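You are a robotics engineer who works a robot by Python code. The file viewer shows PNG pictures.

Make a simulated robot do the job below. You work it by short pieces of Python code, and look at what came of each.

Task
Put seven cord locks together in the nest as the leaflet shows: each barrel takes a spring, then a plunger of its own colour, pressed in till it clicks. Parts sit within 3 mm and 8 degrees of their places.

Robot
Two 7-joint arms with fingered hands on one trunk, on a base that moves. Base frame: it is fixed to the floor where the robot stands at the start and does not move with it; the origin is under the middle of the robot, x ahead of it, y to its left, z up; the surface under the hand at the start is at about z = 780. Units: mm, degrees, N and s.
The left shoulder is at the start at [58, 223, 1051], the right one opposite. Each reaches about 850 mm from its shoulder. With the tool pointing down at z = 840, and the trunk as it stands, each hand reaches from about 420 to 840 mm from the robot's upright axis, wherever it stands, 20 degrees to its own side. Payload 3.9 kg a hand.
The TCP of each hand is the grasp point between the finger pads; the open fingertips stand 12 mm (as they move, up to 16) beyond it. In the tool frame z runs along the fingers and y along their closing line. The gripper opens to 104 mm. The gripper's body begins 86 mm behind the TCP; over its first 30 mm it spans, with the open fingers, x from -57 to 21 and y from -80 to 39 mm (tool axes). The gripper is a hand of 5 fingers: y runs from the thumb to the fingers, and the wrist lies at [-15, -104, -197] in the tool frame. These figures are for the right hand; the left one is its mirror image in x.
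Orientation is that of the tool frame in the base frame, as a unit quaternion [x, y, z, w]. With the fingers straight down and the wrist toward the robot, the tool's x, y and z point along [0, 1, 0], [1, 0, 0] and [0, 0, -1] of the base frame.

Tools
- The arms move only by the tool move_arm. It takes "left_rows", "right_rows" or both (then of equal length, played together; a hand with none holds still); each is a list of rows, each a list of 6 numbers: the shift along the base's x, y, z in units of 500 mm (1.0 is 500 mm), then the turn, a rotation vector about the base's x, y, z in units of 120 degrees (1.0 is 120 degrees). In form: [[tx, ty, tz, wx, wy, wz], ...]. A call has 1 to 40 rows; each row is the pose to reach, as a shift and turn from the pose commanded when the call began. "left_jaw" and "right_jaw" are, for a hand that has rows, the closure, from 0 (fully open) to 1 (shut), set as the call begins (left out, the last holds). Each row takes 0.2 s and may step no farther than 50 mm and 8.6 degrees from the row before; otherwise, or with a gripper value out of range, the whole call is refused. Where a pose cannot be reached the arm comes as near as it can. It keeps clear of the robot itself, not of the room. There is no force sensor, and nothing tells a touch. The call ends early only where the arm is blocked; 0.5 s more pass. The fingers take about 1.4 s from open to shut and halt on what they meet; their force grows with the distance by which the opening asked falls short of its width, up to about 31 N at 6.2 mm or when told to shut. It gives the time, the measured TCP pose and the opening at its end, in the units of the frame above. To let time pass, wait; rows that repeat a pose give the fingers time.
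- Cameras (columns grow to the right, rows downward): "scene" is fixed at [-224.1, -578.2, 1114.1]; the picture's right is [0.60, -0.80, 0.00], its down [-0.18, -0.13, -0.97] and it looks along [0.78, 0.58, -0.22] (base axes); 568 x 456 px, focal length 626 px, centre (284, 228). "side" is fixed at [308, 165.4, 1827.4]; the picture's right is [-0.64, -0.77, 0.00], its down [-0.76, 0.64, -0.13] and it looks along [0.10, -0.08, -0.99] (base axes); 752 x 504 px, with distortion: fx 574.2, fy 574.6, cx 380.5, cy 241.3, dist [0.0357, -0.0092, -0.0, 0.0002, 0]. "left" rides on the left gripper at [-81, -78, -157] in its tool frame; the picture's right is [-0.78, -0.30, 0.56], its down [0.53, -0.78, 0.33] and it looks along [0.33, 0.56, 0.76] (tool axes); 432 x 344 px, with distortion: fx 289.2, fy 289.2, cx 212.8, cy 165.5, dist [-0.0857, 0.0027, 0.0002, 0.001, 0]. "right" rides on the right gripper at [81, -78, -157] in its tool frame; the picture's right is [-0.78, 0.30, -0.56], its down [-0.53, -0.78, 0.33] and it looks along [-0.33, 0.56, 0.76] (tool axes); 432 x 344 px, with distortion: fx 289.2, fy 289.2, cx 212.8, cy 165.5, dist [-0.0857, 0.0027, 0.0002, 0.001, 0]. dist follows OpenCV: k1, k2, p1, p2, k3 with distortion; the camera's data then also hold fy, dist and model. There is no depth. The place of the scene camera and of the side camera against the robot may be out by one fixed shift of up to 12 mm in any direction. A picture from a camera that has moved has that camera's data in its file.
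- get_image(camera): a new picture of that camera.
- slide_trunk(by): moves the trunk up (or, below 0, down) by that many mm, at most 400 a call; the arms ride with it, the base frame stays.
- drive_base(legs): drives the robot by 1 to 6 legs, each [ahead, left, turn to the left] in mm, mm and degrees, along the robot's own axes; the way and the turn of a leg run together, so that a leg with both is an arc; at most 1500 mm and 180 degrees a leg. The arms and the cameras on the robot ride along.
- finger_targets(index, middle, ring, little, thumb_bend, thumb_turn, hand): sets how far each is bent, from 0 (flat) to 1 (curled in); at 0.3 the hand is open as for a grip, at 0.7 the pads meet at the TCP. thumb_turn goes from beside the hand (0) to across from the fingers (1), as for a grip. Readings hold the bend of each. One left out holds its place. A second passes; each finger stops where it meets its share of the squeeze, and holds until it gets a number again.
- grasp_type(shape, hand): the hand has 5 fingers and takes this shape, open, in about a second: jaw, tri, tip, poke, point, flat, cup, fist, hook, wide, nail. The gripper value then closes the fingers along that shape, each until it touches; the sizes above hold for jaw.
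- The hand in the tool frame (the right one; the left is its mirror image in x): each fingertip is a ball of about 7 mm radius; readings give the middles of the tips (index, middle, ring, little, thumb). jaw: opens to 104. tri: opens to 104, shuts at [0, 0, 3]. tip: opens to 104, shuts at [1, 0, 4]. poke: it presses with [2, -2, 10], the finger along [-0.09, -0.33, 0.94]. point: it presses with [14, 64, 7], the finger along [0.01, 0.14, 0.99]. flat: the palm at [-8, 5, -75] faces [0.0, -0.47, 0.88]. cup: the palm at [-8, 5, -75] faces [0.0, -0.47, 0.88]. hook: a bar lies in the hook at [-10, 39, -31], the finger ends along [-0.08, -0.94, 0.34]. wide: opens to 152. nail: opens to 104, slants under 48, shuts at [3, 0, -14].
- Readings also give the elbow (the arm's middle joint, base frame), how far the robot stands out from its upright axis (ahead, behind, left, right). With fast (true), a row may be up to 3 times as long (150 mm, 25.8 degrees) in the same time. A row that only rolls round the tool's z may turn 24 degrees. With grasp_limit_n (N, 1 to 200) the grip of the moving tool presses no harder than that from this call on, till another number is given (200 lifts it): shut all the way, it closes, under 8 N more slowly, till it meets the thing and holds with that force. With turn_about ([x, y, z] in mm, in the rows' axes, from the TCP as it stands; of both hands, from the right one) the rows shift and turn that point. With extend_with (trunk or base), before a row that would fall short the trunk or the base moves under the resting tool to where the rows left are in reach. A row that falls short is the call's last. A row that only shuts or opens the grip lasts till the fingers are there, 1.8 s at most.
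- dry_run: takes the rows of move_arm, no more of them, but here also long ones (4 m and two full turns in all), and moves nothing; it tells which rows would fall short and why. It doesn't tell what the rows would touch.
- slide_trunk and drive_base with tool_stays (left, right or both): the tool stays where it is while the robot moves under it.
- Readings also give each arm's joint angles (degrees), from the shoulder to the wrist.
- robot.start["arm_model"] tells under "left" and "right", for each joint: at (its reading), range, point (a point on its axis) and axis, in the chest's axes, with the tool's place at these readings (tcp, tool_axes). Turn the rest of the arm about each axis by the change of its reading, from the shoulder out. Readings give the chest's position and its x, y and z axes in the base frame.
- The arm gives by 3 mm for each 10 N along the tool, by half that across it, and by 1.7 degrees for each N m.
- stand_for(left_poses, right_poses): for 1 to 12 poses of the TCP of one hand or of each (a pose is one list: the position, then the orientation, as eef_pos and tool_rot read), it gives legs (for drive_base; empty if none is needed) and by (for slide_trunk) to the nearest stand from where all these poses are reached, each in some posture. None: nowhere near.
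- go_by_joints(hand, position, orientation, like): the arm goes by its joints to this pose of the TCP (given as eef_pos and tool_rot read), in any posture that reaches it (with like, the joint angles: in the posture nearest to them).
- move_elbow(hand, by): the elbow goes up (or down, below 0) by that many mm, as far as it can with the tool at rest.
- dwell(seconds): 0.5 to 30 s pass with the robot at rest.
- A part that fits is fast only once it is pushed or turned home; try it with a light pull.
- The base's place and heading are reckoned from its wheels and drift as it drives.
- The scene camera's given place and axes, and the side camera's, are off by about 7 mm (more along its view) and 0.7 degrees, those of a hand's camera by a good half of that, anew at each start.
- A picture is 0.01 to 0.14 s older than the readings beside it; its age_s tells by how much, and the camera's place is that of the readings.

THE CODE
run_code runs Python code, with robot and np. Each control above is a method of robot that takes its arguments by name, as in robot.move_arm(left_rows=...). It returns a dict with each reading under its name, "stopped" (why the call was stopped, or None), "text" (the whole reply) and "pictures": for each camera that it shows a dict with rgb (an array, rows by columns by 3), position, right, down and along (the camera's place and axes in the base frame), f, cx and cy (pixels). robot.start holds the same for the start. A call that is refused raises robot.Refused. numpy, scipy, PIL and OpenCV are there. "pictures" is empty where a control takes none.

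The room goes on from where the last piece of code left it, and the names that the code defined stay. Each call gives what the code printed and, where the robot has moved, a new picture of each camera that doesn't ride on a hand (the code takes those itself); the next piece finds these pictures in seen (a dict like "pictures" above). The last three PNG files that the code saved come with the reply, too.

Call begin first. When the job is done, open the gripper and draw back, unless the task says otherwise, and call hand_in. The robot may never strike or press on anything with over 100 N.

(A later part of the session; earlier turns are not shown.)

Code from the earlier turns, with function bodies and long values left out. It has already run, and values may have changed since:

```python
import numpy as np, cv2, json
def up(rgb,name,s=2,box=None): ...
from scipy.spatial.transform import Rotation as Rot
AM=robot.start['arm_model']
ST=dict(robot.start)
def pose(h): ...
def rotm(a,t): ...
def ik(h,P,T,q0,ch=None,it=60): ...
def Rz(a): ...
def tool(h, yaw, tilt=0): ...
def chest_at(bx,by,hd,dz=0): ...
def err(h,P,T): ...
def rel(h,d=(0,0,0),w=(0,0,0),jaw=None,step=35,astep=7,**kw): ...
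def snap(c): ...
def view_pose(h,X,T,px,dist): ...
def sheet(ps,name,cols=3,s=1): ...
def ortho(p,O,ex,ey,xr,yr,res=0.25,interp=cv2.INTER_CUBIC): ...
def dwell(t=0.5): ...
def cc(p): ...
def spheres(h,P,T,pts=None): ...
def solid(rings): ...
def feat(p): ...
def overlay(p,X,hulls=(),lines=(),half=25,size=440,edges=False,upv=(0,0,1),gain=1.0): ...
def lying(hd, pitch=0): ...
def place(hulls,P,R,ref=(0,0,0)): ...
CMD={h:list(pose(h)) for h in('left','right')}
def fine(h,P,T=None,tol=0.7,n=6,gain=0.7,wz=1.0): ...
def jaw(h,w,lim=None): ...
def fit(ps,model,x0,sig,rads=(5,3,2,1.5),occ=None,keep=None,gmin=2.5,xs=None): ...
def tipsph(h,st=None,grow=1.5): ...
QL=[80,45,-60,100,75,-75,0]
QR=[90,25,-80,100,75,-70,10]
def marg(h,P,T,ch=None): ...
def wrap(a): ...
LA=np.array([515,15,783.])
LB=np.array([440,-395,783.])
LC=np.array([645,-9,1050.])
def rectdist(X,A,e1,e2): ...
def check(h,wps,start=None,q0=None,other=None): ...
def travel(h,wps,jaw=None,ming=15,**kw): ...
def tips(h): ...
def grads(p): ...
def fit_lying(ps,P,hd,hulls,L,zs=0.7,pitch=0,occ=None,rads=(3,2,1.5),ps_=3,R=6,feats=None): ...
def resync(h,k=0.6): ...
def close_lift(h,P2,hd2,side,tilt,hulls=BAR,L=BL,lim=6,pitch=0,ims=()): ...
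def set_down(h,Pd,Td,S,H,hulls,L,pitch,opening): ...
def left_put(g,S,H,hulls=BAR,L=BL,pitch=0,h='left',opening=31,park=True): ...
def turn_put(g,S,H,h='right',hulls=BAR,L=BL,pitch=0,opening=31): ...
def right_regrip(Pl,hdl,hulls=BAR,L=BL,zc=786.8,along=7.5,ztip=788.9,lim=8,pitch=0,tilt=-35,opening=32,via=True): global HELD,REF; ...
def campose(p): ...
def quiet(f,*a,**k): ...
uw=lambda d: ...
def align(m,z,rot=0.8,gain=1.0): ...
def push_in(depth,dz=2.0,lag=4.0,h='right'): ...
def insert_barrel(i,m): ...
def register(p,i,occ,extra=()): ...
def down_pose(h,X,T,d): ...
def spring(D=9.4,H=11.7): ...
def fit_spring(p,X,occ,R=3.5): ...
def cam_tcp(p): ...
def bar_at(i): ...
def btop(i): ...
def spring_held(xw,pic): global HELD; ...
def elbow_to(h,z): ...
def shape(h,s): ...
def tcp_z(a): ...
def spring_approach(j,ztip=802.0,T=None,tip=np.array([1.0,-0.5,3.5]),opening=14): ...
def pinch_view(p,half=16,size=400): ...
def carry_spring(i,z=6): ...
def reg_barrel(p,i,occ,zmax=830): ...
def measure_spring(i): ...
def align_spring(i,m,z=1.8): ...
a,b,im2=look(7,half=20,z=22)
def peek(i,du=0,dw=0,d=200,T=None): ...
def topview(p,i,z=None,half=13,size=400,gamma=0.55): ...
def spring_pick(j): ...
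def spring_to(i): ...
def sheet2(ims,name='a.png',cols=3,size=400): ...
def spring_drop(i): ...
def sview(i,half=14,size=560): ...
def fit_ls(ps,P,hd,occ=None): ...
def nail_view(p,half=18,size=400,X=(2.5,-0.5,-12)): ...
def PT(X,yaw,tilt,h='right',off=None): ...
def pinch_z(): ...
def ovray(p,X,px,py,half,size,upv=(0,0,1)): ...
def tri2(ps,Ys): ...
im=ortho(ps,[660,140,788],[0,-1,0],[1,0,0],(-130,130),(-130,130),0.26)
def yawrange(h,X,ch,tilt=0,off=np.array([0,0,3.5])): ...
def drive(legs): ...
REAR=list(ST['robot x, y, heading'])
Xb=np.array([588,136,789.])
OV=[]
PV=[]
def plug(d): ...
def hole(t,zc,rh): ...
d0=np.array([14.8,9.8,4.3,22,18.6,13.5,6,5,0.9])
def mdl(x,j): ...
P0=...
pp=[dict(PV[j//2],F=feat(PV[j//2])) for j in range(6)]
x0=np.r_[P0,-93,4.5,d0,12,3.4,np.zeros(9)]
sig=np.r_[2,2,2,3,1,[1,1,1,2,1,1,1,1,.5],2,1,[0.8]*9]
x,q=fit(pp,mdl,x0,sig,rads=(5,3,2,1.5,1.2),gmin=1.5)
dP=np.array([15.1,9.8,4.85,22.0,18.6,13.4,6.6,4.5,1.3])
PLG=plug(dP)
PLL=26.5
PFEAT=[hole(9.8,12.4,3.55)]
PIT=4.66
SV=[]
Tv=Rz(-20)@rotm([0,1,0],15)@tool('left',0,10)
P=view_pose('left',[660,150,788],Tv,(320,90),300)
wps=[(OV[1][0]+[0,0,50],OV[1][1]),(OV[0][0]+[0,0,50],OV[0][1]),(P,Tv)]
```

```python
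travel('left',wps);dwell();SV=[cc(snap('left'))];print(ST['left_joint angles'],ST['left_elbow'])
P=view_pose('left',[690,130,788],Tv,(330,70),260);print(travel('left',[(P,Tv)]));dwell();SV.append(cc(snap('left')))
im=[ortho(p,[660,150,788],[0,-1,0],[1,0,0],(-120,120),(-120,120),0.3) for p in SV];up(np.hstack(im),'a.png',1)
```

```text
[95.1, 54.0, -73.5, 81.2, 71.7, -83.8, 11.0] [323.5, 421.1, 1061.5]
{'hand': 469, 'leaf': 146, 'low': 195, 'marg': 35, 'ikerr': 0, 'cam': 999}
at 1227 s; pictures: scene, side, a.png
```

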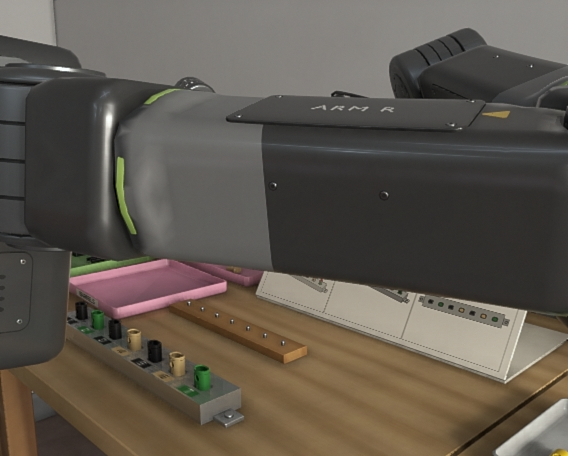

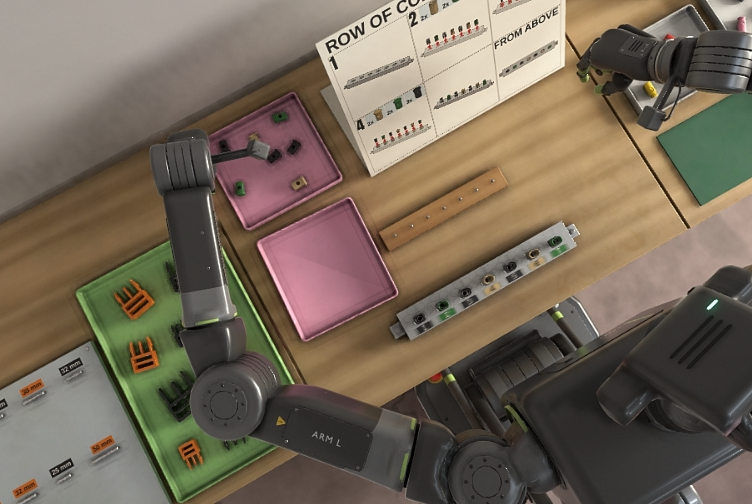

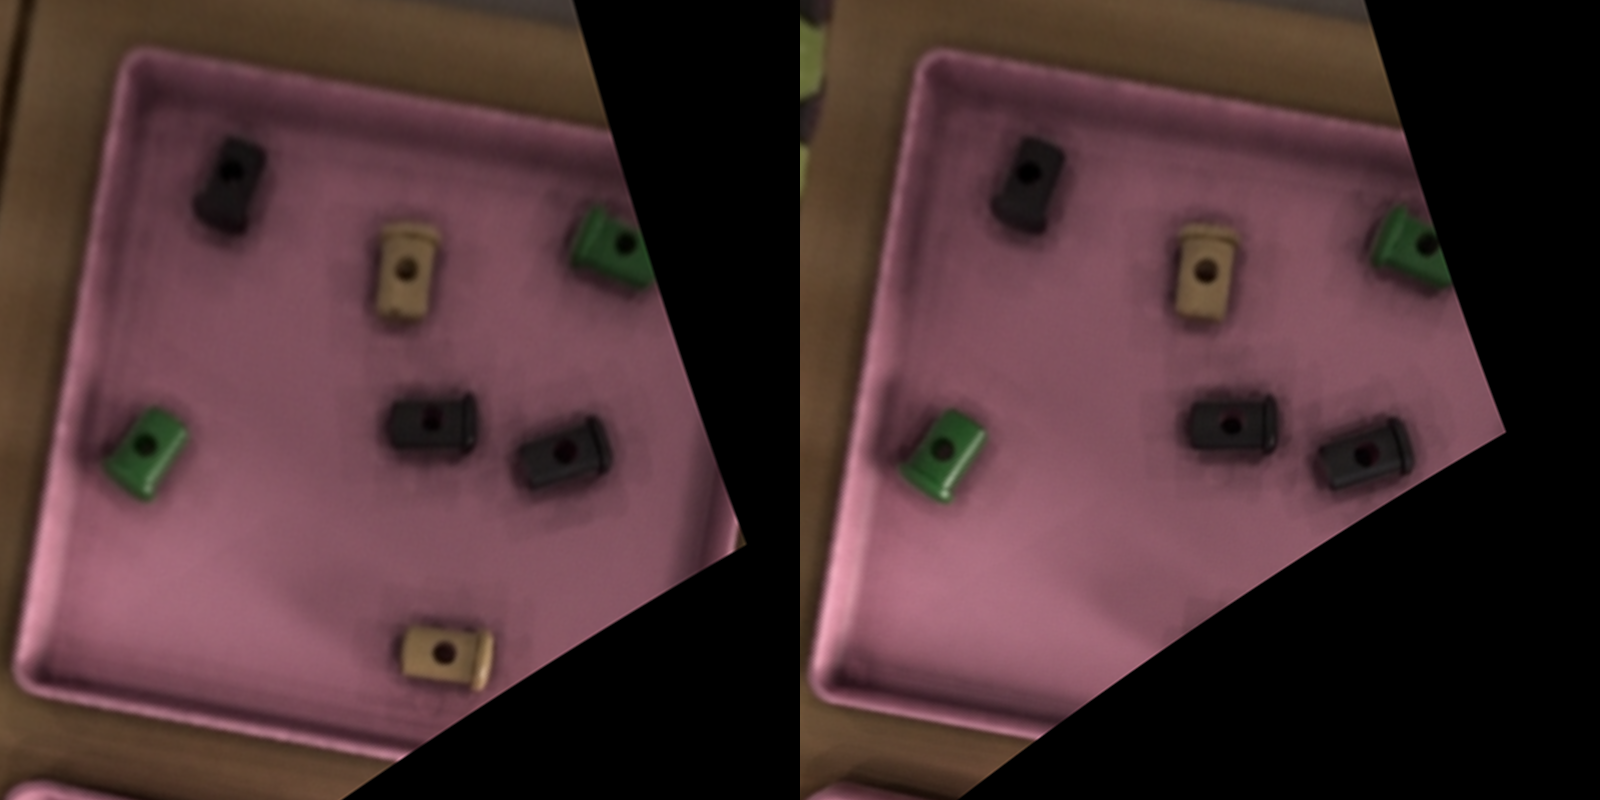

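```python
PL={'gA':(705,84,68),'gB':(644,226,150),'tA':(698.4,147.9,-5),'tB':(584,136,-97.5),'kA':(724.5,201,163),'kB':(652,140.4,-92),'kC':(643,101,-74)}
def tipc(h): return np.array([1.0 if h=='right' else -1.0,-0.5,3.5])
def fit_pl(ps,P,hd,occ=None,R=5,zs=0.2):
    return fit_lying(ps,P,hd,PLG,PLL,zs=zs,pitch=PIT,occ=occ,ps_=2.5,R=R,feats=PFEAT)
def pl_approach(h,P,hd,side,tilt,along=3.0,opening=22,lateral=0,dz=2.9,hover=26,via=()):
    P=np.array(P,float);T=tool(h,wrap(hd+side),tilt);off=-T[:,0]*(1 if h=='right' else -1)*10;off[2]=0
    travel(h,list(via)+[(P+off+[0,0,80],T),(P+off+[0,0,hover],T)],jaw=1-opening/104);dwell()
    a=cc(snap(h));P2,hd2,q,ims=fit_pl([a],P,hd,tipsph(h,grow=1));print('seen',P2,round(hd2,1),q['n'],q['med'])
    if q['n']<25 or np.linalg.norm(P2-P)>7 or abs(hd2-hd)>12: sheet(ims,'a.png',1);raise RuntimeError('fit doubtful')
    T=tool(h,wrap(hd2+side),tilt)
    Gf=lambda P2:np.r_[(P2+Rz(hd2)@[along,0,0]+T[:,1]*lateral)[:2],P[2]+dz]-T@tipc(h)
    G=Gf(P2);d=G-cam_tcp(a);d[2]=G[2]-0.5*(cam_tcp(a)[2]+pose(h)[0][2]);w=err(h,G,T)[1]
    rel(h,np.r_[d[:2],d[2]+14],w,step=8);dwell()
    a=cc(snap(h));P3,hd3,q,im2=fit_pl([a],P2,hd2,tipsph(h,grow=1),R=2.5);G=Gf(P3);d=G-cam_tcp(a);d[2]=G[2]-0.5*(cam_tcp(a)[2]+pose(h)[0][2]);print('off',d,round(hd3,1),q['n'],q['med'])
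    if np.linalg.norm(d[:2])>3.5: sheet(ims+im2,'a.png',2);raise RuntimeError('far off')
    rel(h,np.r_[0.7*d[:2],0]);rel(h,[0,0,0.5*(d[2]-14)],step=3);dwell()
    a=cc(snap(h));P4,hd4,q,im3=fit_pl([a],P3,hd3,tipsph(h,grow=1),R=2.0);G=Gf(P4);d=G-cam_tcp(a);d[2]=G[2]-0.5*(cam_tcp(a)[2]+pose(h)[0][2])
    print('off',T.T@d,d,round(hd4,1),q['n'],q['med'],'lag',(pose(h)[0]-CMD[h][0]).round(1),tips(h)[:,2])
    return dict(P=P4,hd=hd4,side=side,tilt=tilt,d=d,pic=a,h=h),ims+im3
g,ims=pl_approach('left',[584,136,788],-97.5,90,-30,opening=21)
sheet2(ims,'a.png',2,560)
```

```text
seen [585.29 135.76 788.01] -98.4 56 0.11
off [ -0.31  -0.3  -15.64] -98.2 41 0.09
off [0.45 2.   3.08] [ 1.81 -1.43 -2.9 ] -98.6 72 0.16 lag [-0.6  2.3 -0. ] [792.13 793.15]
at 1233 s; pictures: scene, side, a.png
```

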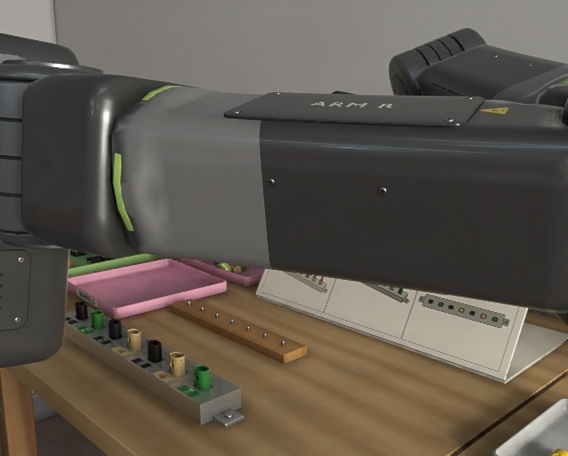

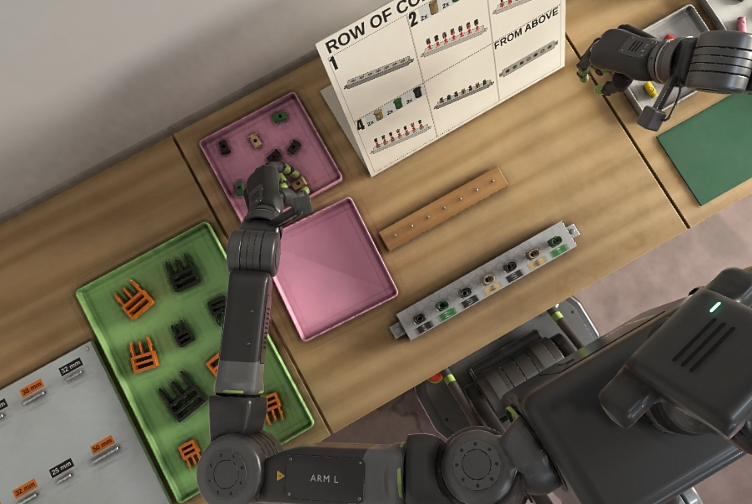

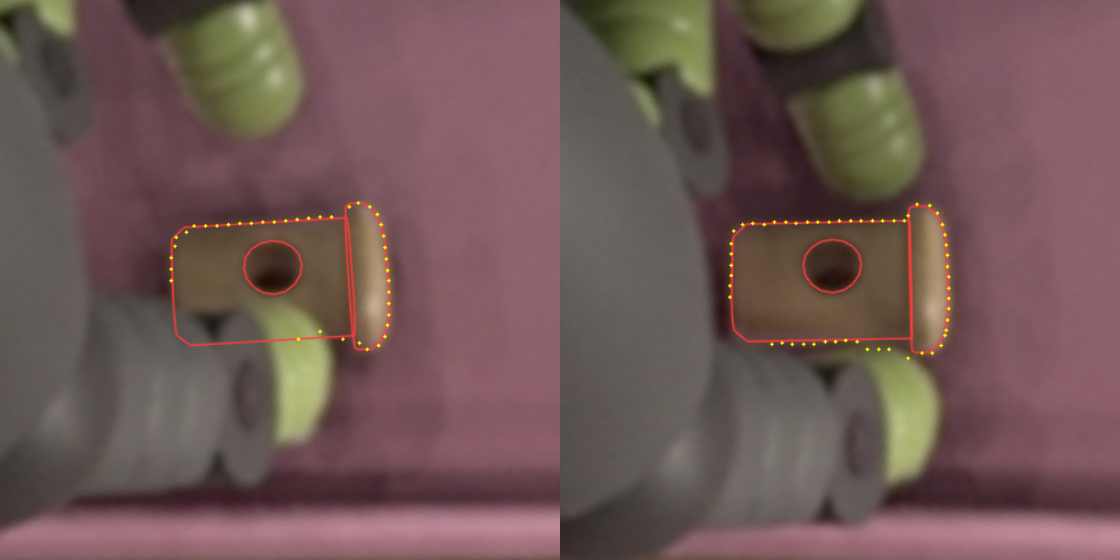

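```python
def lagz(h):
    a=snap(h);return round(0.5*(cam_tcp(a)[2]+pose(h)[0][2])-CMD[h][0][2],1)
h='left';rel(h,np.r_[0.8*g['d'][:2],0]);dwell();print(lagz(h))
for k in range(3):
    rel(h,[0,0,-1]);dwell();print(lagz(h),tips(h)[:,2])
def held_fit(h,Pt,Rt,ref,p=None,sig=(2,2,2,6,6,6),half=26):
    p=cc(snap(h)) if p is None else p;P_,T_=campose(p)
    fing=tipsph(h,p['st'],grow=1.5);fing[:,:3]+=P_-np.array(p['st'][h+'_eef_pos'])
    sets=[PLG]+[[f] for f in PFEAT];pp=[dict(p,F=feat(p)) for s in sets]
    model=lambda x,k:place(sets[k],P_+T_@x[:3],T_@Rot.from_rotvec(x[3:6],degrees=True).as_matrix()@Rt,ref)
    x,q=fit(pp,model,np.r_[Pt,0,0,0],sig,occ=fing,rads=(3,2,1.5),gmin=1.5)
    R=Rot.from_rotvec(x[3:6],degrees=True).as_matrix()@Rt
    return x[:3],R,x[3:6],q,overlay(pp[0],P_+T_@Pt,model(x,0)+model(x,1),half=half,size=400,gain=1.4,edges=True,upv=T_@Rt[:,2])
a=cc(snap(h));P4,hd4,q,im=fit_pl([a],g['P'],g['hd'],tipsph(h,grow=1),R=2);P_,T_=campose(a);Pt=T_.T@(P4-P_);Rt=T_.T@lying(hd4,PIT);print(Pt)
CEN=np.array([0,0,PLL/2])
jaw(h,0,3);dwell(2);vs=[]
o=held_fit(h,Pt,Rt,CEN);print(ST['left_width'],o[0],o[2],o[3]['n'],o[3]['med']);vs.append(o[4])
rel(h,[0,0,3.5],step=1.5)
for t in(1,4,6):
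    dwell(t);o=held_fit(h,Pt,Rt,CEN);print(ST['left_width'],o[0],o[2],o[3]['n'],o[3]['med']);vs.append(o[4])
sheet2(vs,'a.png',4)
```

```text
1.5
1.2 [792.83 794.11]
2.3 [792.98 793.32]
4.1 [793.41 795.11]
[ 4.88 -1.68  6.25]
8.0 [ 5.37 -1.6   6.1 ] [ 6.28 -2.12 -1.4 ] 27 0.12
6.0 [ 5.22 -1.26  5.86] [ 7.32 -4.78 -0.25] 26 0.14
4.5 [ 4.88 -0.99  6.17] [ 4.32 -3.46 -3.17] 25 0.18
5.2 [ 4.93 -1.45  6.1 ] [0.77 0.94 1.22] 20 0.12
at 1252 s; pictures: scene, side, a.png
```

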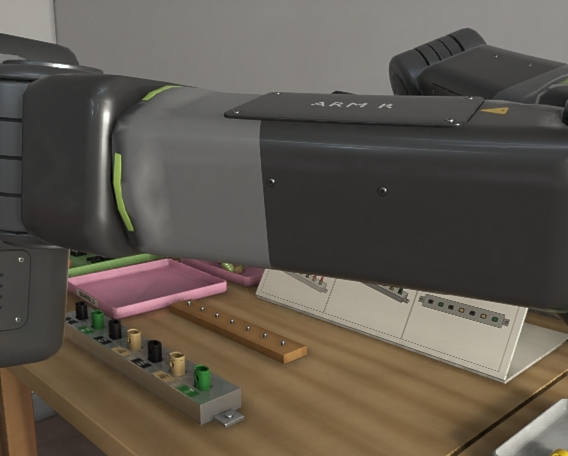

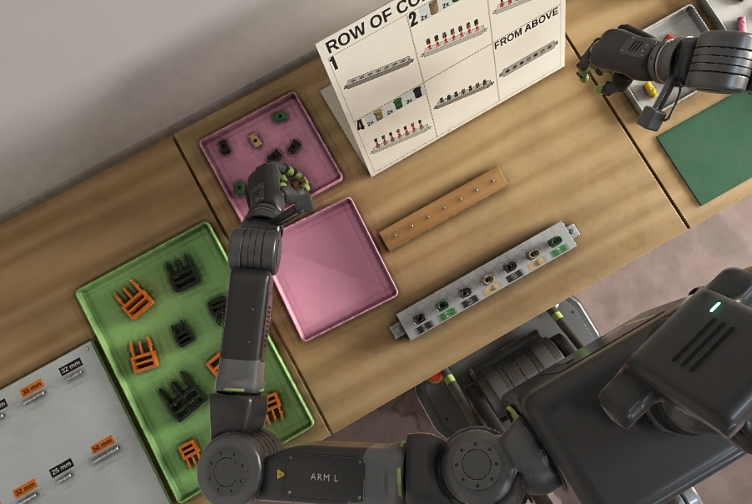

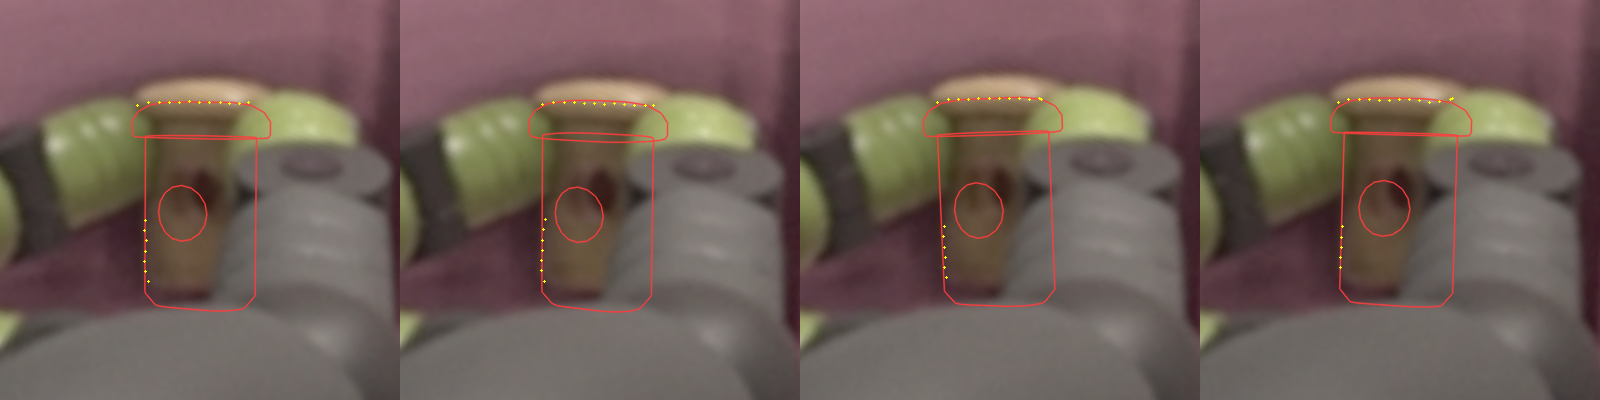

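```python
a=cc(snap('left'));P_,T_=campose(a);best=[]
for roll in range(-120,121,20):
    R0=Rt@rotm([0,0,1],roll)
    for dz in(0,2.5):
        P0=Pt+T_.T@[0,0,2.5]+Rt[:,2]*dz
        o=held_fit('left',P0,R0,CEN,p=a,sig=(2,2,2,8,8,8));best.append((o[3]['n'],o[3]['med'],roll,dz,o))
best.sort(key=lambda b:-b[0]*np.exp(-b[1]))
for b in best[:6]: print(b[:4],b[4][0],b[4][2])
sheet2([overlay(a,P_+T_@Pt,half=22,size=520,gain=1.6,upv=T_@Rt[:,2])]+[b[4][4] for b in best[:2]],'a.png',3,520)
print(ST['left_fingertips'],ST['left_bend'],lagz('left'),tips('left'))
```

```text
(33, 0.14, 20, 2.5) [ 1.78 -2.58  5.01] [ 3.93 -1.56 -0.78]
(31, 0.11, 0, 2.5) [ 1.83 -2.54  5.11] [-1.56  0.41  1.82]
(30, 0.11, 60, 2.5) [ 1.96 -2.38  5.37] [ 9.66  2.12 -5.75]
(30, 0.14, -100, 2.5) [ 1.55 -2.35  4.74] [ 9.92 -1.47 -2.48]
(29, 0.12, -20, 2.5) [ 1.69 -2.    4.91] [0.57 0.2  0.58]
(29, 0.13, 40, 2.5) [ 1.92 -2.66  5.32] [-4.2   2.16  2.47]
[[-0.6, 10.6, 5.3], [9.2, -3.4, -54.0], [24.8, -7.1, -61.0], [37.1, -7.3, -65.7], [-1.0, -14.9, 3.5]] [0.65, 0.97, 0.99, 0.99, 0.67, 1.0] 0.6 [[594.83 129.74 792.69]
 [569.68 133.98 794.47]]
at 1252 s; pictures: a.png
```

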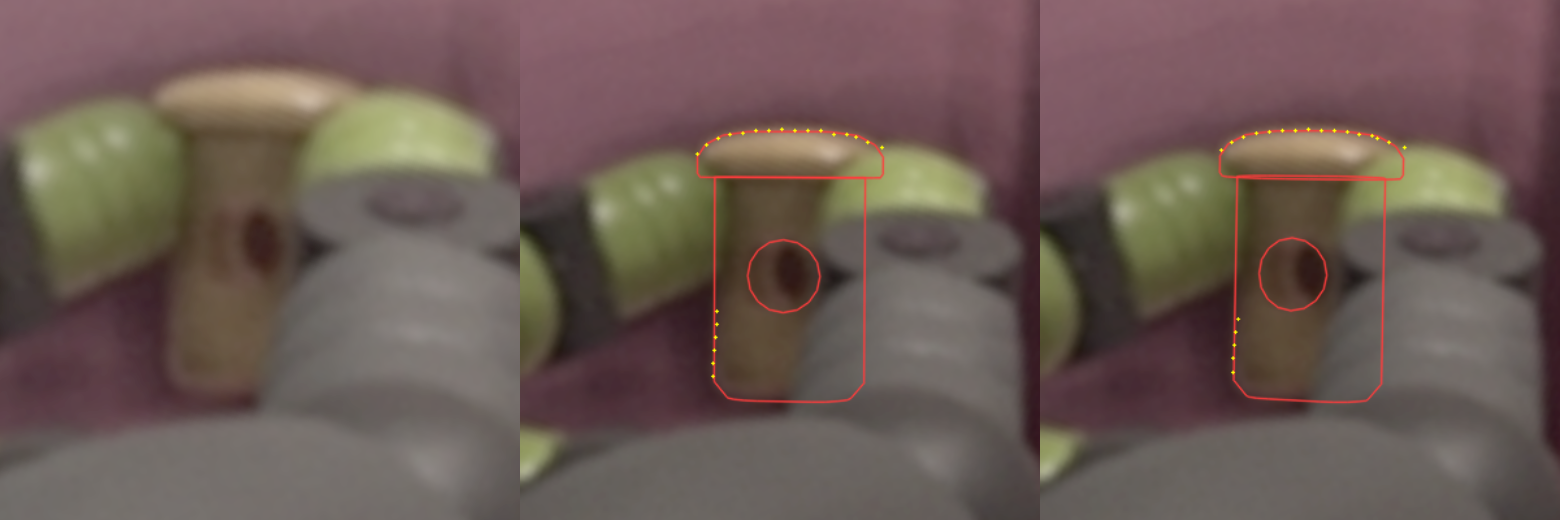

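```python
Pt2=np.array([1.8,-2.5,5.05]);vs=[]
rel(h,[0,0,5],step=1.5)
for t in(0.5,3,5,8):
    dwell(t);o=held_fit(h,Pt2,Rt,CEN);print(ST['left_width'],o[0],o[2],o[3]['n'],o[3]['med'],ST['left_fingertips'][0],ST['left_fingertips'][4]);vs.append(o[4])
print(tips(h))
sheet2(vs,'a.png',4)
```

```text
5.1 [ 1.68 -2.71  4.97] [-1.55 -0.33  1.5 ] 29 0.11 [-0.6, 10.6, 5.3] [-1.0, -14.9, 3.5]
5.1 [ 1.67 -2.64  4.92] [-1.45 -0.17  1.43] 30 0.11 [-0.6, 10.6, 5.3] [-1.0, -14.9, 3.5]
5.1 [ 1.66 -2.66  4.96] [-1.92  0.19  1.84] 32 0.11 [-0.6, 10.6, 5.3] [-1.0, -14.9, 3.5]
5.1 [ 1.7  -2.69  4.96] [-2.    0.29  1.86] 31 0.1 [-0.6, 10.6, 5.3] [-1.0, -14.9, 3.5]
[[596.04 131.55 797.3 ]
 [570.88 135.77 799.05]]
at 1270 s; pictures: scene, side, a.png
```

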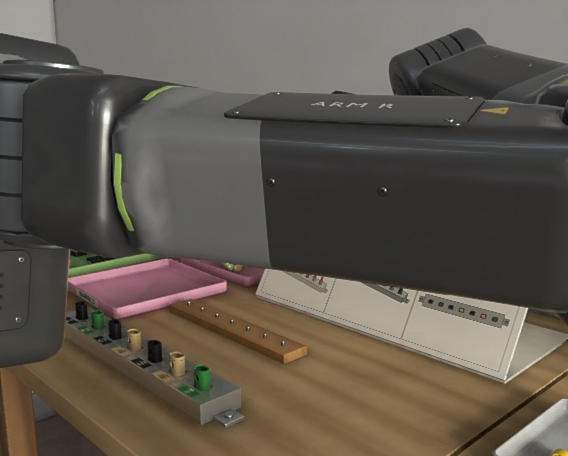

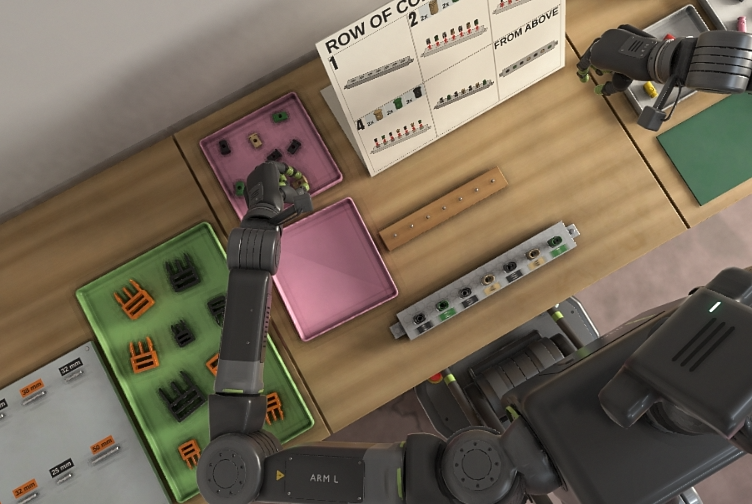

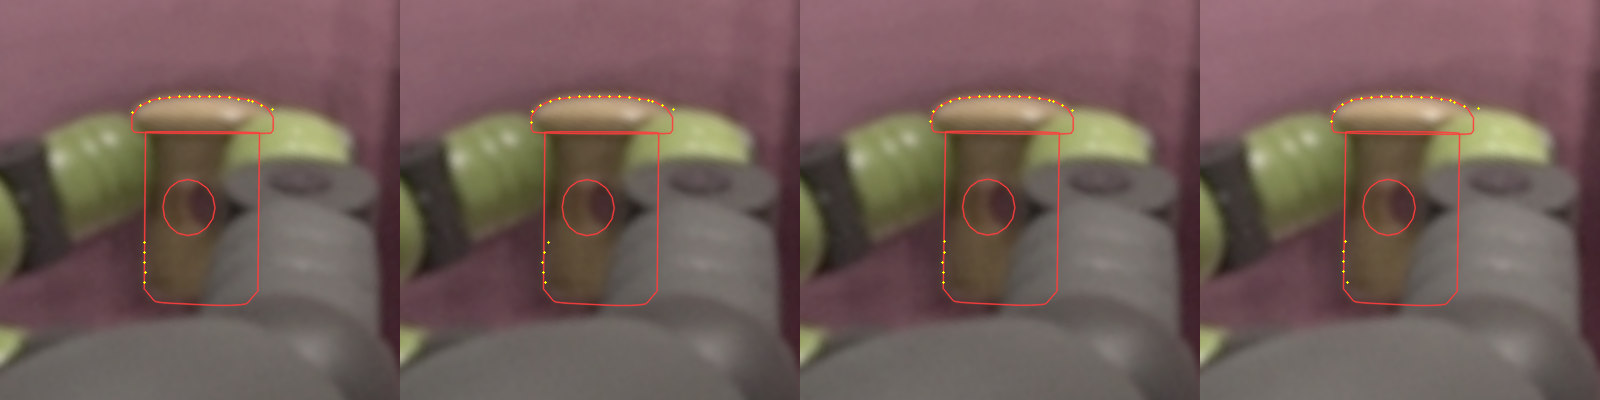

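```python
ps=snap('side')
im=ortho(ps,np.array([435,185,796])-[-7,11.5,0],[0,-1,0],[1,0,0],(-130,130),(-130,130),0.325);up(im,'a.png',1)
chR=chest_at(*REAR)
def reach(h,X,yaw,tilt,ch=None,q0=None):
    T=tool(h,yaw,tilt);P=np.array(X,float)-T@tipc(h);q=np.array((QL if h=='left' else QR) if q0 is None else q0,float)
    y0=-20 if h=='left' else 20
    for k,f in enumerate(np.linspace(0,1,8)):
        Tk=tool(h,y0+(yaw-y0)*f,tilt*f);q,e,m,pts=ik(h,np.array(X,float)-Tk@tipc(h),Tk,q,ch,30 if k in(0,7) else 12)
    S=spheres(h,P,T,pts);lf=(rectdist(S[:,:3],LA,LB-LA,LC-LA)-S[:,3]).min()
    return (int(m) if e<2 else None,int(lf))
for k,side,tilts in(('tA',-90,(0,15,25)),('kA',90,(0,15,25,35)),('kA',-90,(0,-15)),('gB',90,(0,15,25)),('gB',-90,(0,-15)),('gA',-90,(0,-15,-25)),('kB',90,(0,-15,-30)),('kC',90,(-15,-30))):
    v=PL[k];print(k,side,round(wrap(v[2]+side)),[(t,reach('left',[v[0],v[1],793],wrap(v[2]+side),t)) for t in tilts])
for X in((490,165),(435,180),(385,190),(500,240),(445,250),(395,255)):
    print(X,'L',[reach('left',[*X,793],y,t)[0] for y,t in((-10,-30),(-10,0),(-10,20),(-170,-20),(-170,15))],'R',[reach('right',[*X,793],y,-35,chR)[0] for y in(-30,-10,10,30)])
```

```text
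tA -90 -95 [(0, (None, 149)), (15, (37, 140)), (25, (50, 132))]
kA 90 -107 [(0, (None, 204)), (15, (None, 198)), (25, (None, 195)), (35, (36, 192))]
kA -90 73 [(0, (21, 57)), (-15, (21, 57))]
gB 90 -120 [(0, (None, 184)), (15, (20, 189)), (25, (28, 191))]
gB -90 60 [(0, (13, 82)), (-15, (20, 115))]
gA -90 -22 [(0, (54, 12)), (-15, (55, 55)), (-25, (50, 86))]
kB 90 -2 [(0, (44, 39)), (-15, (55, 84)), (-30, (60, 130))]
kC 90 16 [(-15, (42, 24)), (-30, (48, 70))]
(490, 165) L [27, 19, 18, 6, 13] R [None, None, None, None]
(435, 180) L [17, 8, 7, 9, 15] R [None, None, None, None]
(385, 190) L [9, None, None, 11, 17] R [7, 13, 13, 3]
(500, 240) L [35, 22, 18, 5, 8] R [None, None, None, None]
(445, 250) L [25, 12, 8, 7, 10] R [None, None, None, None]
(395, 255) L [17, 3, None, 8, 12] R [None, None, None, None]
at 1270 s; pictures: a.png
```

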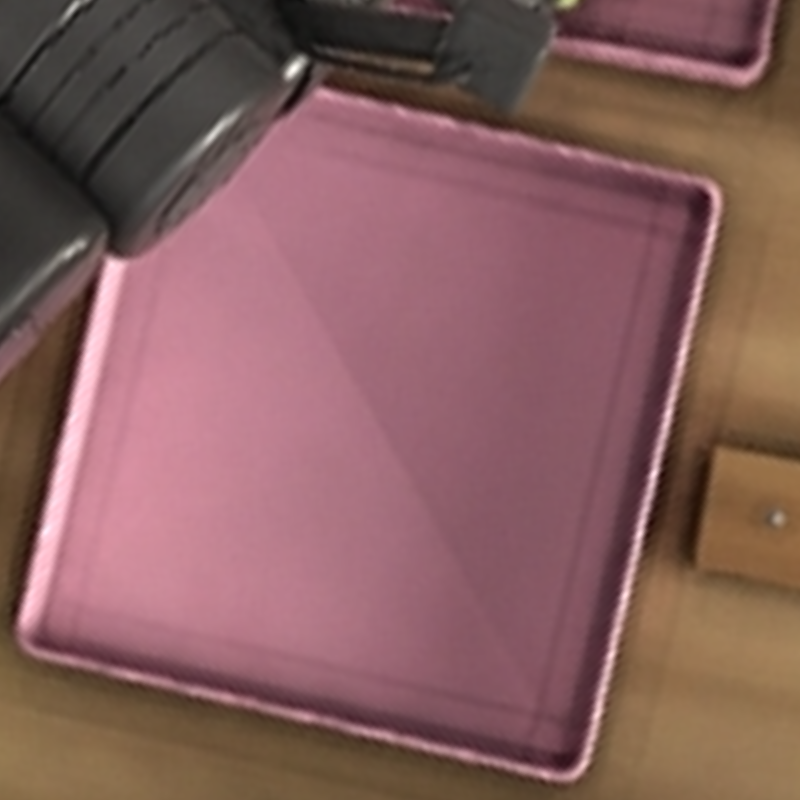

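```python
NT=np.array([430,195.7,788.5]);NTH=-12.7
def slot(u,w): return NT+Rz(NTH)@[w,-u,0]
def touch_down(h,ztarget,zmin,thr=1.3):
    # lower the pinch to about ztarget, go on in 0.8 mm steps until the lag grows or zmin is commanded
    pz=lambda:(CMD[h][0]+CMD[h][1]@tipc(h))[2]
    dwell();b=[lagz(h)];z=pz()+b[0]
    if z-ztarget>6: rel(h,[0,0,-(z-ztarget-4)],step=3);dwell();b.append(lagz(h))
    rel(h,[0,0,-max(0,pz()+np.mean(b)-ztarget-2.0)],step=2);dwell();b.append(lagz(h));b0=float(np.mean(b));L=[]
    while pz()+b0>zmin+0.3:
        rel(h,[0,0,-0.9]);dwell();l=lagz(h)-b0;L.append((round(pz()+b0,1),round(l,1)))
        if l>thr:break
    print('down',round(b0,1),[(float(a),float(c)) for a,c in L]);return pz()+b0
def pl_put(g,S,H,zt=792.6,opening=24,zc=828,vias=None,back=True):
    h=g['h'];Td=tool(h,g['yaw']+g['turn'] if 'turn' in g else wrap(H+g['side']),g['tilt']);Pd=np.array(S,float)-Td@g['Pt'];Pd[2]=zt-(Td@tipc(h))[2]
    P_,T_=CMD[h];up_=P_.copy();up_[2]=zc;e=Pd.copy();e[2]=zc;y0=g['yaw'];y1=y0+(g['turn'] if 'turn' in g else wrap(H+g['side']-y0));n=max(2,int(abs(y1-y0)/30)+1)
    wps=[(up_,T_)]+[(up_+(e-up_)*f,tool(h,y0+(y1-y0)*f,g['tilt'])) for f in np.linspace(0,1,n+1)[1:]]+[(Pd+[0,0,12],Td)]
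    print(travel(h,wps,step=18,astep=6));fine(h,Pd+[0,0,12],Td,1.5,2);resync(h)
    o=held_fit(h,g['Pt'],g['Rt'],CEN);print('in hand',o[0]-g['Pt'],o[2],o[3]['n'])
    if o[3]['n']<14: sheet2([o[4]],'a.png',1);raise RuntimeError('not in hand?')
    touch_down(h,zt,zt-1.0);S=np.r_[(pose(h)[0]+pose(h)[1]@o[0])[:2],S[2]]
    jaw(h,opening,8);dwell(0.5);rel(h,[0,0,20],step=5);off=-Td[:,0]*(1 if h=='right' else -1)*10;off[2]=6;rel(h,off);dwell()
    a=cc(snap(h));Pl,hdl,q,ims=fit_pl([a],S,H,tipsph(h,grow=1));print('lies',Pl,round(hdl,1),q['n'],q['med'])
    if back: rel(h,[0,0,40])
    return Pl,hdl,[o[4]]+ims
g.update(Pt=o[0],Rt=o[1],yaw=wrap(g['hd']+90))
print([reach('left',np.r_[slot(u,w)[:2],793],-10,-30) for u,w in((55,-50),(0,-50),(55,-40),(-50,-45))])
NEAR={}
Pl,hdl,ims=pl_put(g,slot(55,-45),-98);NEAR['tB']=(Pl,hdl)
sheet2(ims,'a.png',2,500)
```

```text
[(4, 168), (10, 206), (5, 160), (18, 244)]
{'hand': 388, 'leaf': 117, 'low': 99, 'marg': 2, 'ikerr': 0, 'cam': 999}
in hand [-0.03 -0.    0.18] [ 0.21 -0.5   0.5 ] 31
down 0.1 [(794.0, 1.1), (793.1, 0.9), (792.2, 1.0), (791.3, 1.7)]
lies [377.4  150.63 788.51] -96.5 54 0.14
at 1287 s; pictures: scene, side, a.png
```

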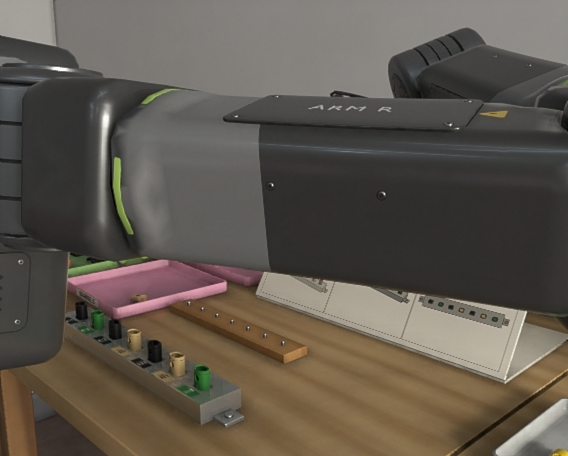

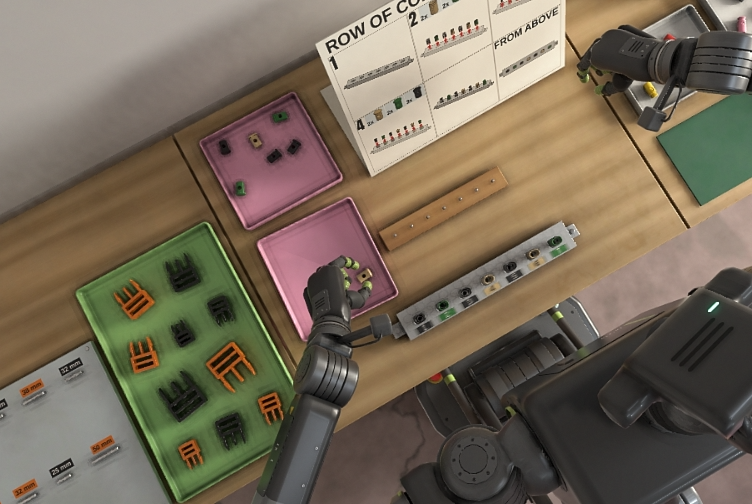

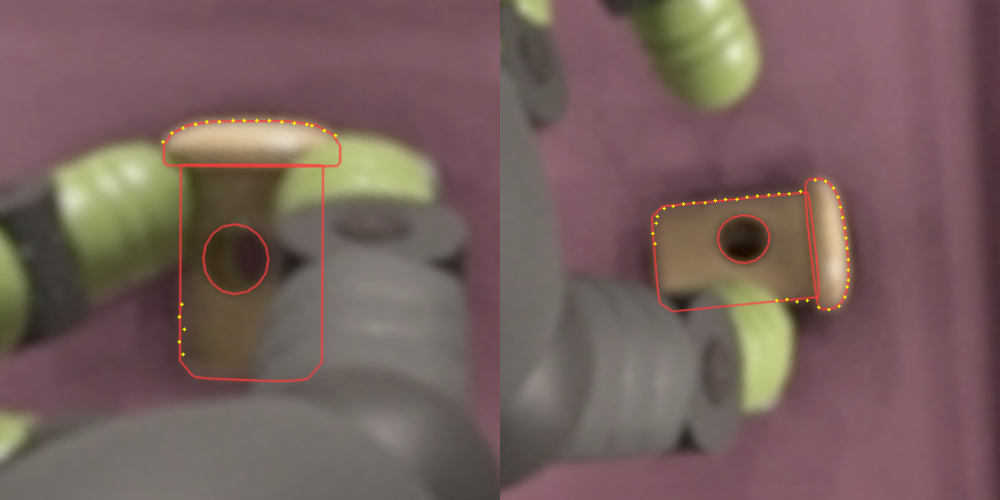

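```python
def pl_pick(h,P,hd,side,tilt,along=1.7,opening=22,lateral=0,zt=792.8,via=(),lim=3):
    P=np.array(P,float)
    g,ims=pl_approach(h,P,hd,side,tilt,along=along,opening=opening,lateral=lateral,dz=zt+2.3-P[2],via=via)
    d=g['d'][:2]
    if np.linalg.norm(d)>0.5: rel(h,np.r_[0.8*d,0])
    touch_down(h,zt,zt-1.0)
    a=cc(snap(h));P4,hd4,q,im=fit_pl([a],g['P'],g['hd'],tipsph(h,grow=1),R=2);P_,T_=campose(a);Pt=T_.T@(P4-P_);Rt=T_.T@lying(hd4,PIT)
    e=Rt.T@(tipc(h)-Pt);print('pinch in part frame',e+CEN)
    if abs(e[0])>3 or abs(e[2]-along)>2.5: sheet2(ims+im,'a.png',3);raise RuntimeError('off centre')
    jaw(h,0,lim);dwell(2);Pt[1]=-2.0 if h=='left' else -0.8
    rel(h,[0,0,7],step=1.5);dwell(1)
    o=held_fit(h,Pt,Rt,CEN);ft=ST[h+'_fingertips'];sep=ft[0][1]-ft[4][1];print('held',o[0]-Pt,o[2],o[3]['n'],o[3]['med'],'tips apart',round(sep,1),ST[h+'_width'])
    g.update(Pt=o[0],Rt=o[1],yaw=wrap(g['hd']+side))
    if sep<22.5 or o[3]['n']<14 or np.linalg.norm(o[0]-Pt)>3.5: sheet2(ims+im+[o[4]],'a.png',4);raise RuntimeError('hold doubtful')
    return g,[im[0],o[4]]
g,ims=pl_pick('left',[652,140.4,788.5],-92,90,-24)
Pl,hdl,im2=pl_put(g,slot(0,-48),-98);NEAR['kB']=(Pl,hdl)
sheet2(ims+im2,'a.png',4)
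```

```text
seen [651.71 140.65 788.49] -89.5 44 0.19
off [  0.02   0.21 -15.19] -90.0 36 0.12
off [1.36 0.53 0.21] [ 0.53  1.16 -0.75] -90.1 36 0.09 lag [ 0.  -0.3  0.1] [795.27 795.45]
down 0.0 [(793.6, -0.2), (792.8, 0.4), (791.8, 1.0)]
pinch in part frame [ 0.56  4.3  16.04]
held [ 1.99 -1.21 -0.54] [-0.47  1.68  0.67] 11 0.13 tips apart 13.9 3.5
Traceback (most recent call last):
  File "code149", line 16, in <module>
    g,ims=pl_pick('left',[652,140.4,788.5],-92,90,-24)
          ~~~~~~~^^^^^^^^^^^^^^^^^^^^^^^^^^^^^^^^^^^^^
  File "code149", line 14, in pl_pick
    if sep<22.5 or o[3]['n']<14 or np.linalg.norm(o[0]-Pt)>3.5: sheet2(ims+im+[o[4]],'a.png',4);raise RuntimeError('hold doubtful')
                                                                                                ^^^^^^^^^^^^^^^^^^^^^^^^^^^^^^^^^^^
RuntimeError: hold doubtful
at 1305 s; pictures: scene, side, a.png
```

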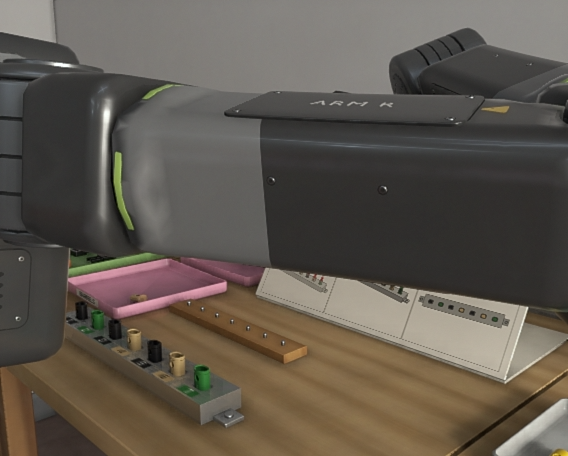

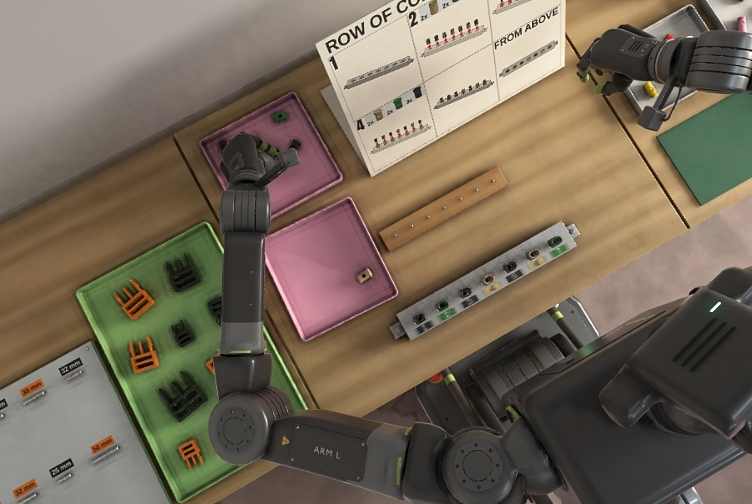

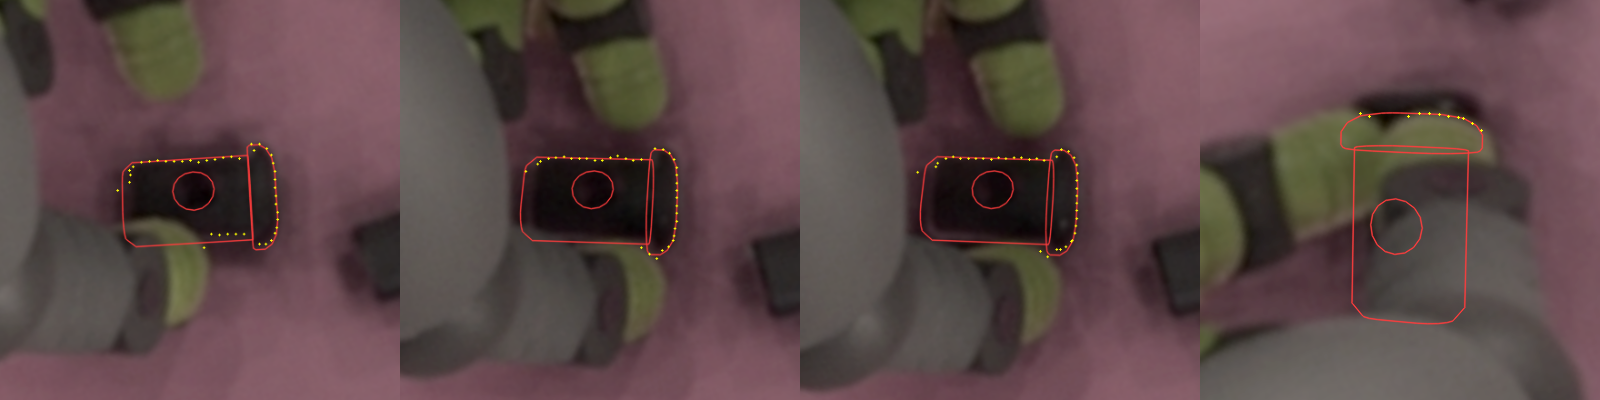

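```python
def pl_pick(h,P,hd,side,tilt,along=3.0,opening=22,lateral=0,zt=792.8,via=(),lim=3,pre=3.2,wait=3):
    P=np.array(P,float)
    g,ims=pl_approach(h,P,hd,side,tilt,along=along,opening=opening,lateral=lateral,dz=zt+2.3-P[2],via=via)
    d=g['d'][:2]
    if np.linalg.norm(d)>0.5: rel(h,np.r_[0.8*d,0])
    dwell();b0=lagz(h);b0=0.5*(b0+g['d'][2]*0+lagz(h));z=(CMD[h][0]+CMD[h][1]@tipc(h))[2]+np.clip(b0,-1,1)*0.7
    rel(h,[0,0,zt-pre-z],step=1.2);dwell();l=lagz(h);print('base',round(b0,1),'lag',l,'tips',tips(h)[:,2],ST[h+'_fingertips'][0],ST[h+'_fingertips'][4])
    if l<pre-1.3: rel(h,[0,0,-1.2]);dwell();l=lagz(h);print('lag',l)
    if l>pre+3: rel(h,[0,0,4]);raise RuntimeError('held up')
    a=cc(snap(h));P4,hd4,q,im=fit_pl([a],g['P'],g['hd'],tipsph(h,grow=1),R=2);P_,T_=campose(a);Pt=T_.T@(P4-P_);Rt=T_.T@lying(hd4,PIT)
    e=Rt.T@(tipc(h)-Pt);print('pinch in part frame',e+CEN)
    if abs(e[0]+0)>3.5 or abs(e[2]-along)>2.5: rel(h,[0,0,3]);sheet2(ims+im,'a.png',3);raise RuntimeError('off centre')
    jaw(h,0,lim);dwell(2);print('closed: lag',lagz(h),'tips',tips(h)[:,2],ST[h+'_fingertips'][0],ST[h+'_fingertips'][4])
    Pt=tipc(h)-Rt@[0,3.0,min(e[2],1.9)];Pt[1]=-2.3 if h=='left' else -0.8
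    rel(h,[0,0,l+5],step=1.5);dwell(1)
    o=held_fit(h,Pt,Rt,CEN);ft=ST[h+'_fingertips'];sep=ft[0][1]-ft[4][1];print('held',o[0]-Pt,o[2],o[3]['n'],o[3]['med'],'tips apart',round(sep,1),ST[h+'_width'])
    if sep>22.5 and wait:
        dwell(wait);o2=held_fit(h,Pt,Rt,CEN);ft=ST[h+'_fingertips'];sep=ft[0][1]-ft[4][1];print('creep',o2[0]-o[0],o2[2]-o[2],round(sep,1));o=o2
    g.update(Pt=o[0],Rt=o[1],yaw=wrap(g['hd']+side))
    if sep<22.5 or o[3]['n']<14 or np.linalg.norm(o[0]-Pt)>3.5: sheet2(ims+im+[o[4]],'a.png',4);raise RuntimeError('hold doubtful')
    return g,[im[0],o[4]]
rel('left',[0,0,14],step=5);jaw('left',22,8);rel('left',[0,10,6]);dwell()
a=cc(snap('left'));P1,hd1,q,im=fit_pl([a],[652,140.4,788.5],-90,tipsph('left',grow=1),R=6);print(P1,hd1,q['n'],q['med'])
g,ims=pl_pick('left',P1,hd1,90,-30)
sheet2(im+ims,'a.png',3)
```

```text
[650.98 140.22 788.48] -88.5860143677355 41 0.18
seen [651.87 139.26 788.48] -87.1 46 0.19
off [ -0.6   -0.57 -14.12] -89.2 29 0.08
off [ 0.62  0.49 -0.01] [ 0.46  0.56 -0.3 ] -87.8 34 0.12 lag [-0.7 -0.5  2.1] [795.89 796.65]
base 0.1 lag 4.1 tips [792.99 793.63] [-0.1, 18.2, 4.0] [-0.5, -18.7, 3.5]
pinch in part frame [ 0.89  4.84 15.11]
closed: lag 3.3 tips [793.12 794.38] [-0.7, 12.8, 3.7] [-1.7, -12.5, 2.9]
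held [ 0.66  2.05 -0.82] [-0.26 -1.22 -1.1 ] 27 0.09 tips apart 26.1 10.4
creep [-0.06 -0.09 -0.16] [-0.44 -0.09  0.22] 26.1
at 1325 s; pictures: scene, side, a.png
```

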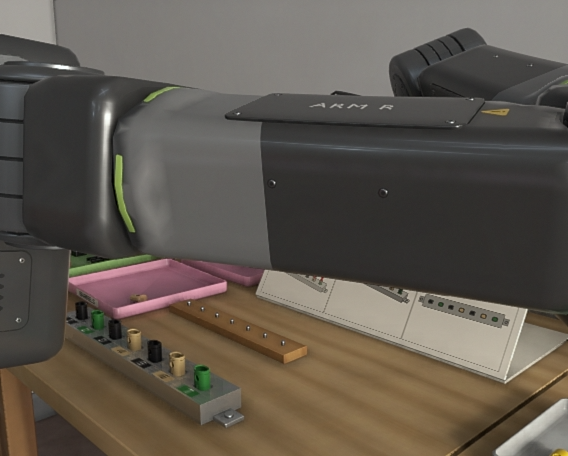

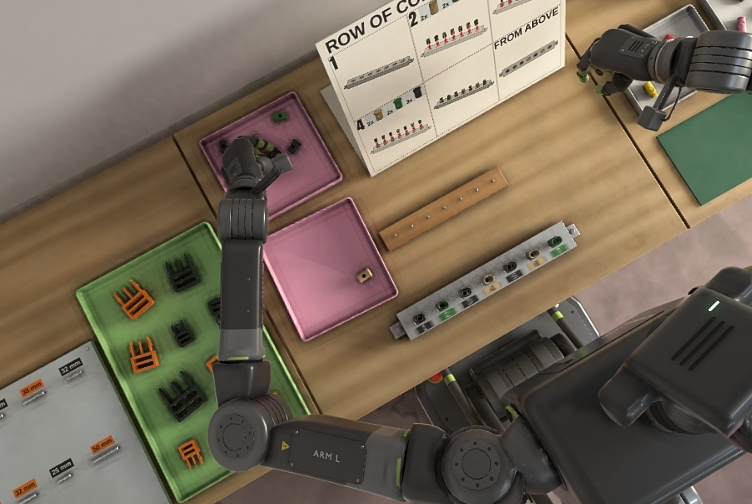

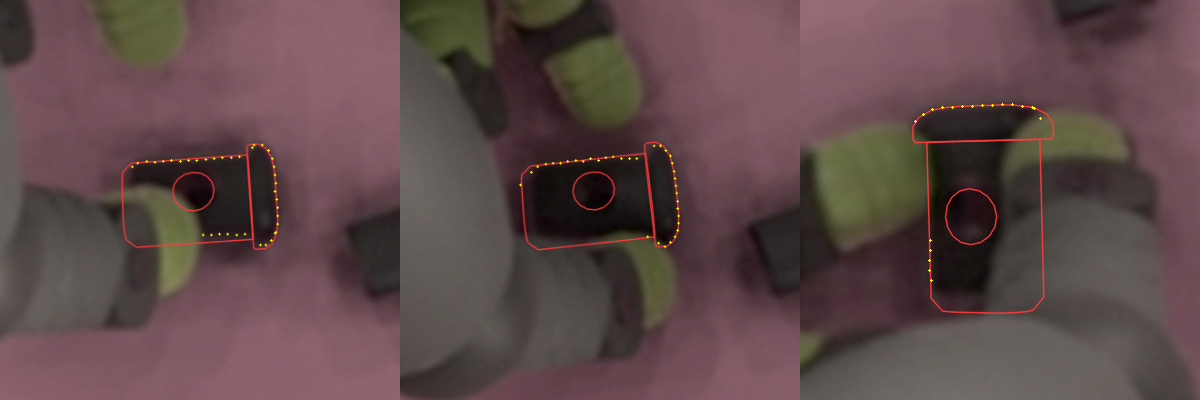

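```python
Pl,hdl,im2=pl_put(g,slot(0,-48),-98);NEAR['kB']=(Pl,hdl)
g,ims=pl_pick('left',[643,101,788.5],-74,90,-30)
sheet2(im2+ims,'a.png',4)
```

```text
{'hand': 427, 'leaf': 125, 'low': 99, 'marg': 7, 'ikerr': 0, 'cam': 999}
in hand [ 0.16 -0.11  0.18] [-3.33  3.17  1.03] 22
down -0.4 [(793.3, -0.0), (792.4, 0.6), (791.5, 1.5)]
lies [384.24 205.17 788.49] -96.1 46 0.17
seen [643.23 101.36 788.48] -72.7 42 0.2
off [ -0.13   0.15 -14.49] -72.7 30 0.09
off [0.96 0.85 0.69] [ 0.67  0.71 -1.08] -72.4 41 0.15 lag [-0.4  0.1  1. ] [796.04 796.41]
base 0.0 lag 3.2 tips [792.41 793.24] [0.6, 18.3, 3.2] [-1.0, -17.7, 3.2]
pinch in part frame [ 0.49  3.9  16.39]
closed: lag 2.9 tips [791.39 793.87] [-0.4, 10.7, 4.6] [-1.6, -15.3, 2.5]
held [ 0.58  0.41 -0.19] [ 0.31 -0.29  0.11] 21 0.1 tips apart 24.9 7.4
creep [-0.03 -0.    0.04] [-0.05 -0.08 -0.16] 24.9
at 1360 s; pictures: scene, side, a.png
```

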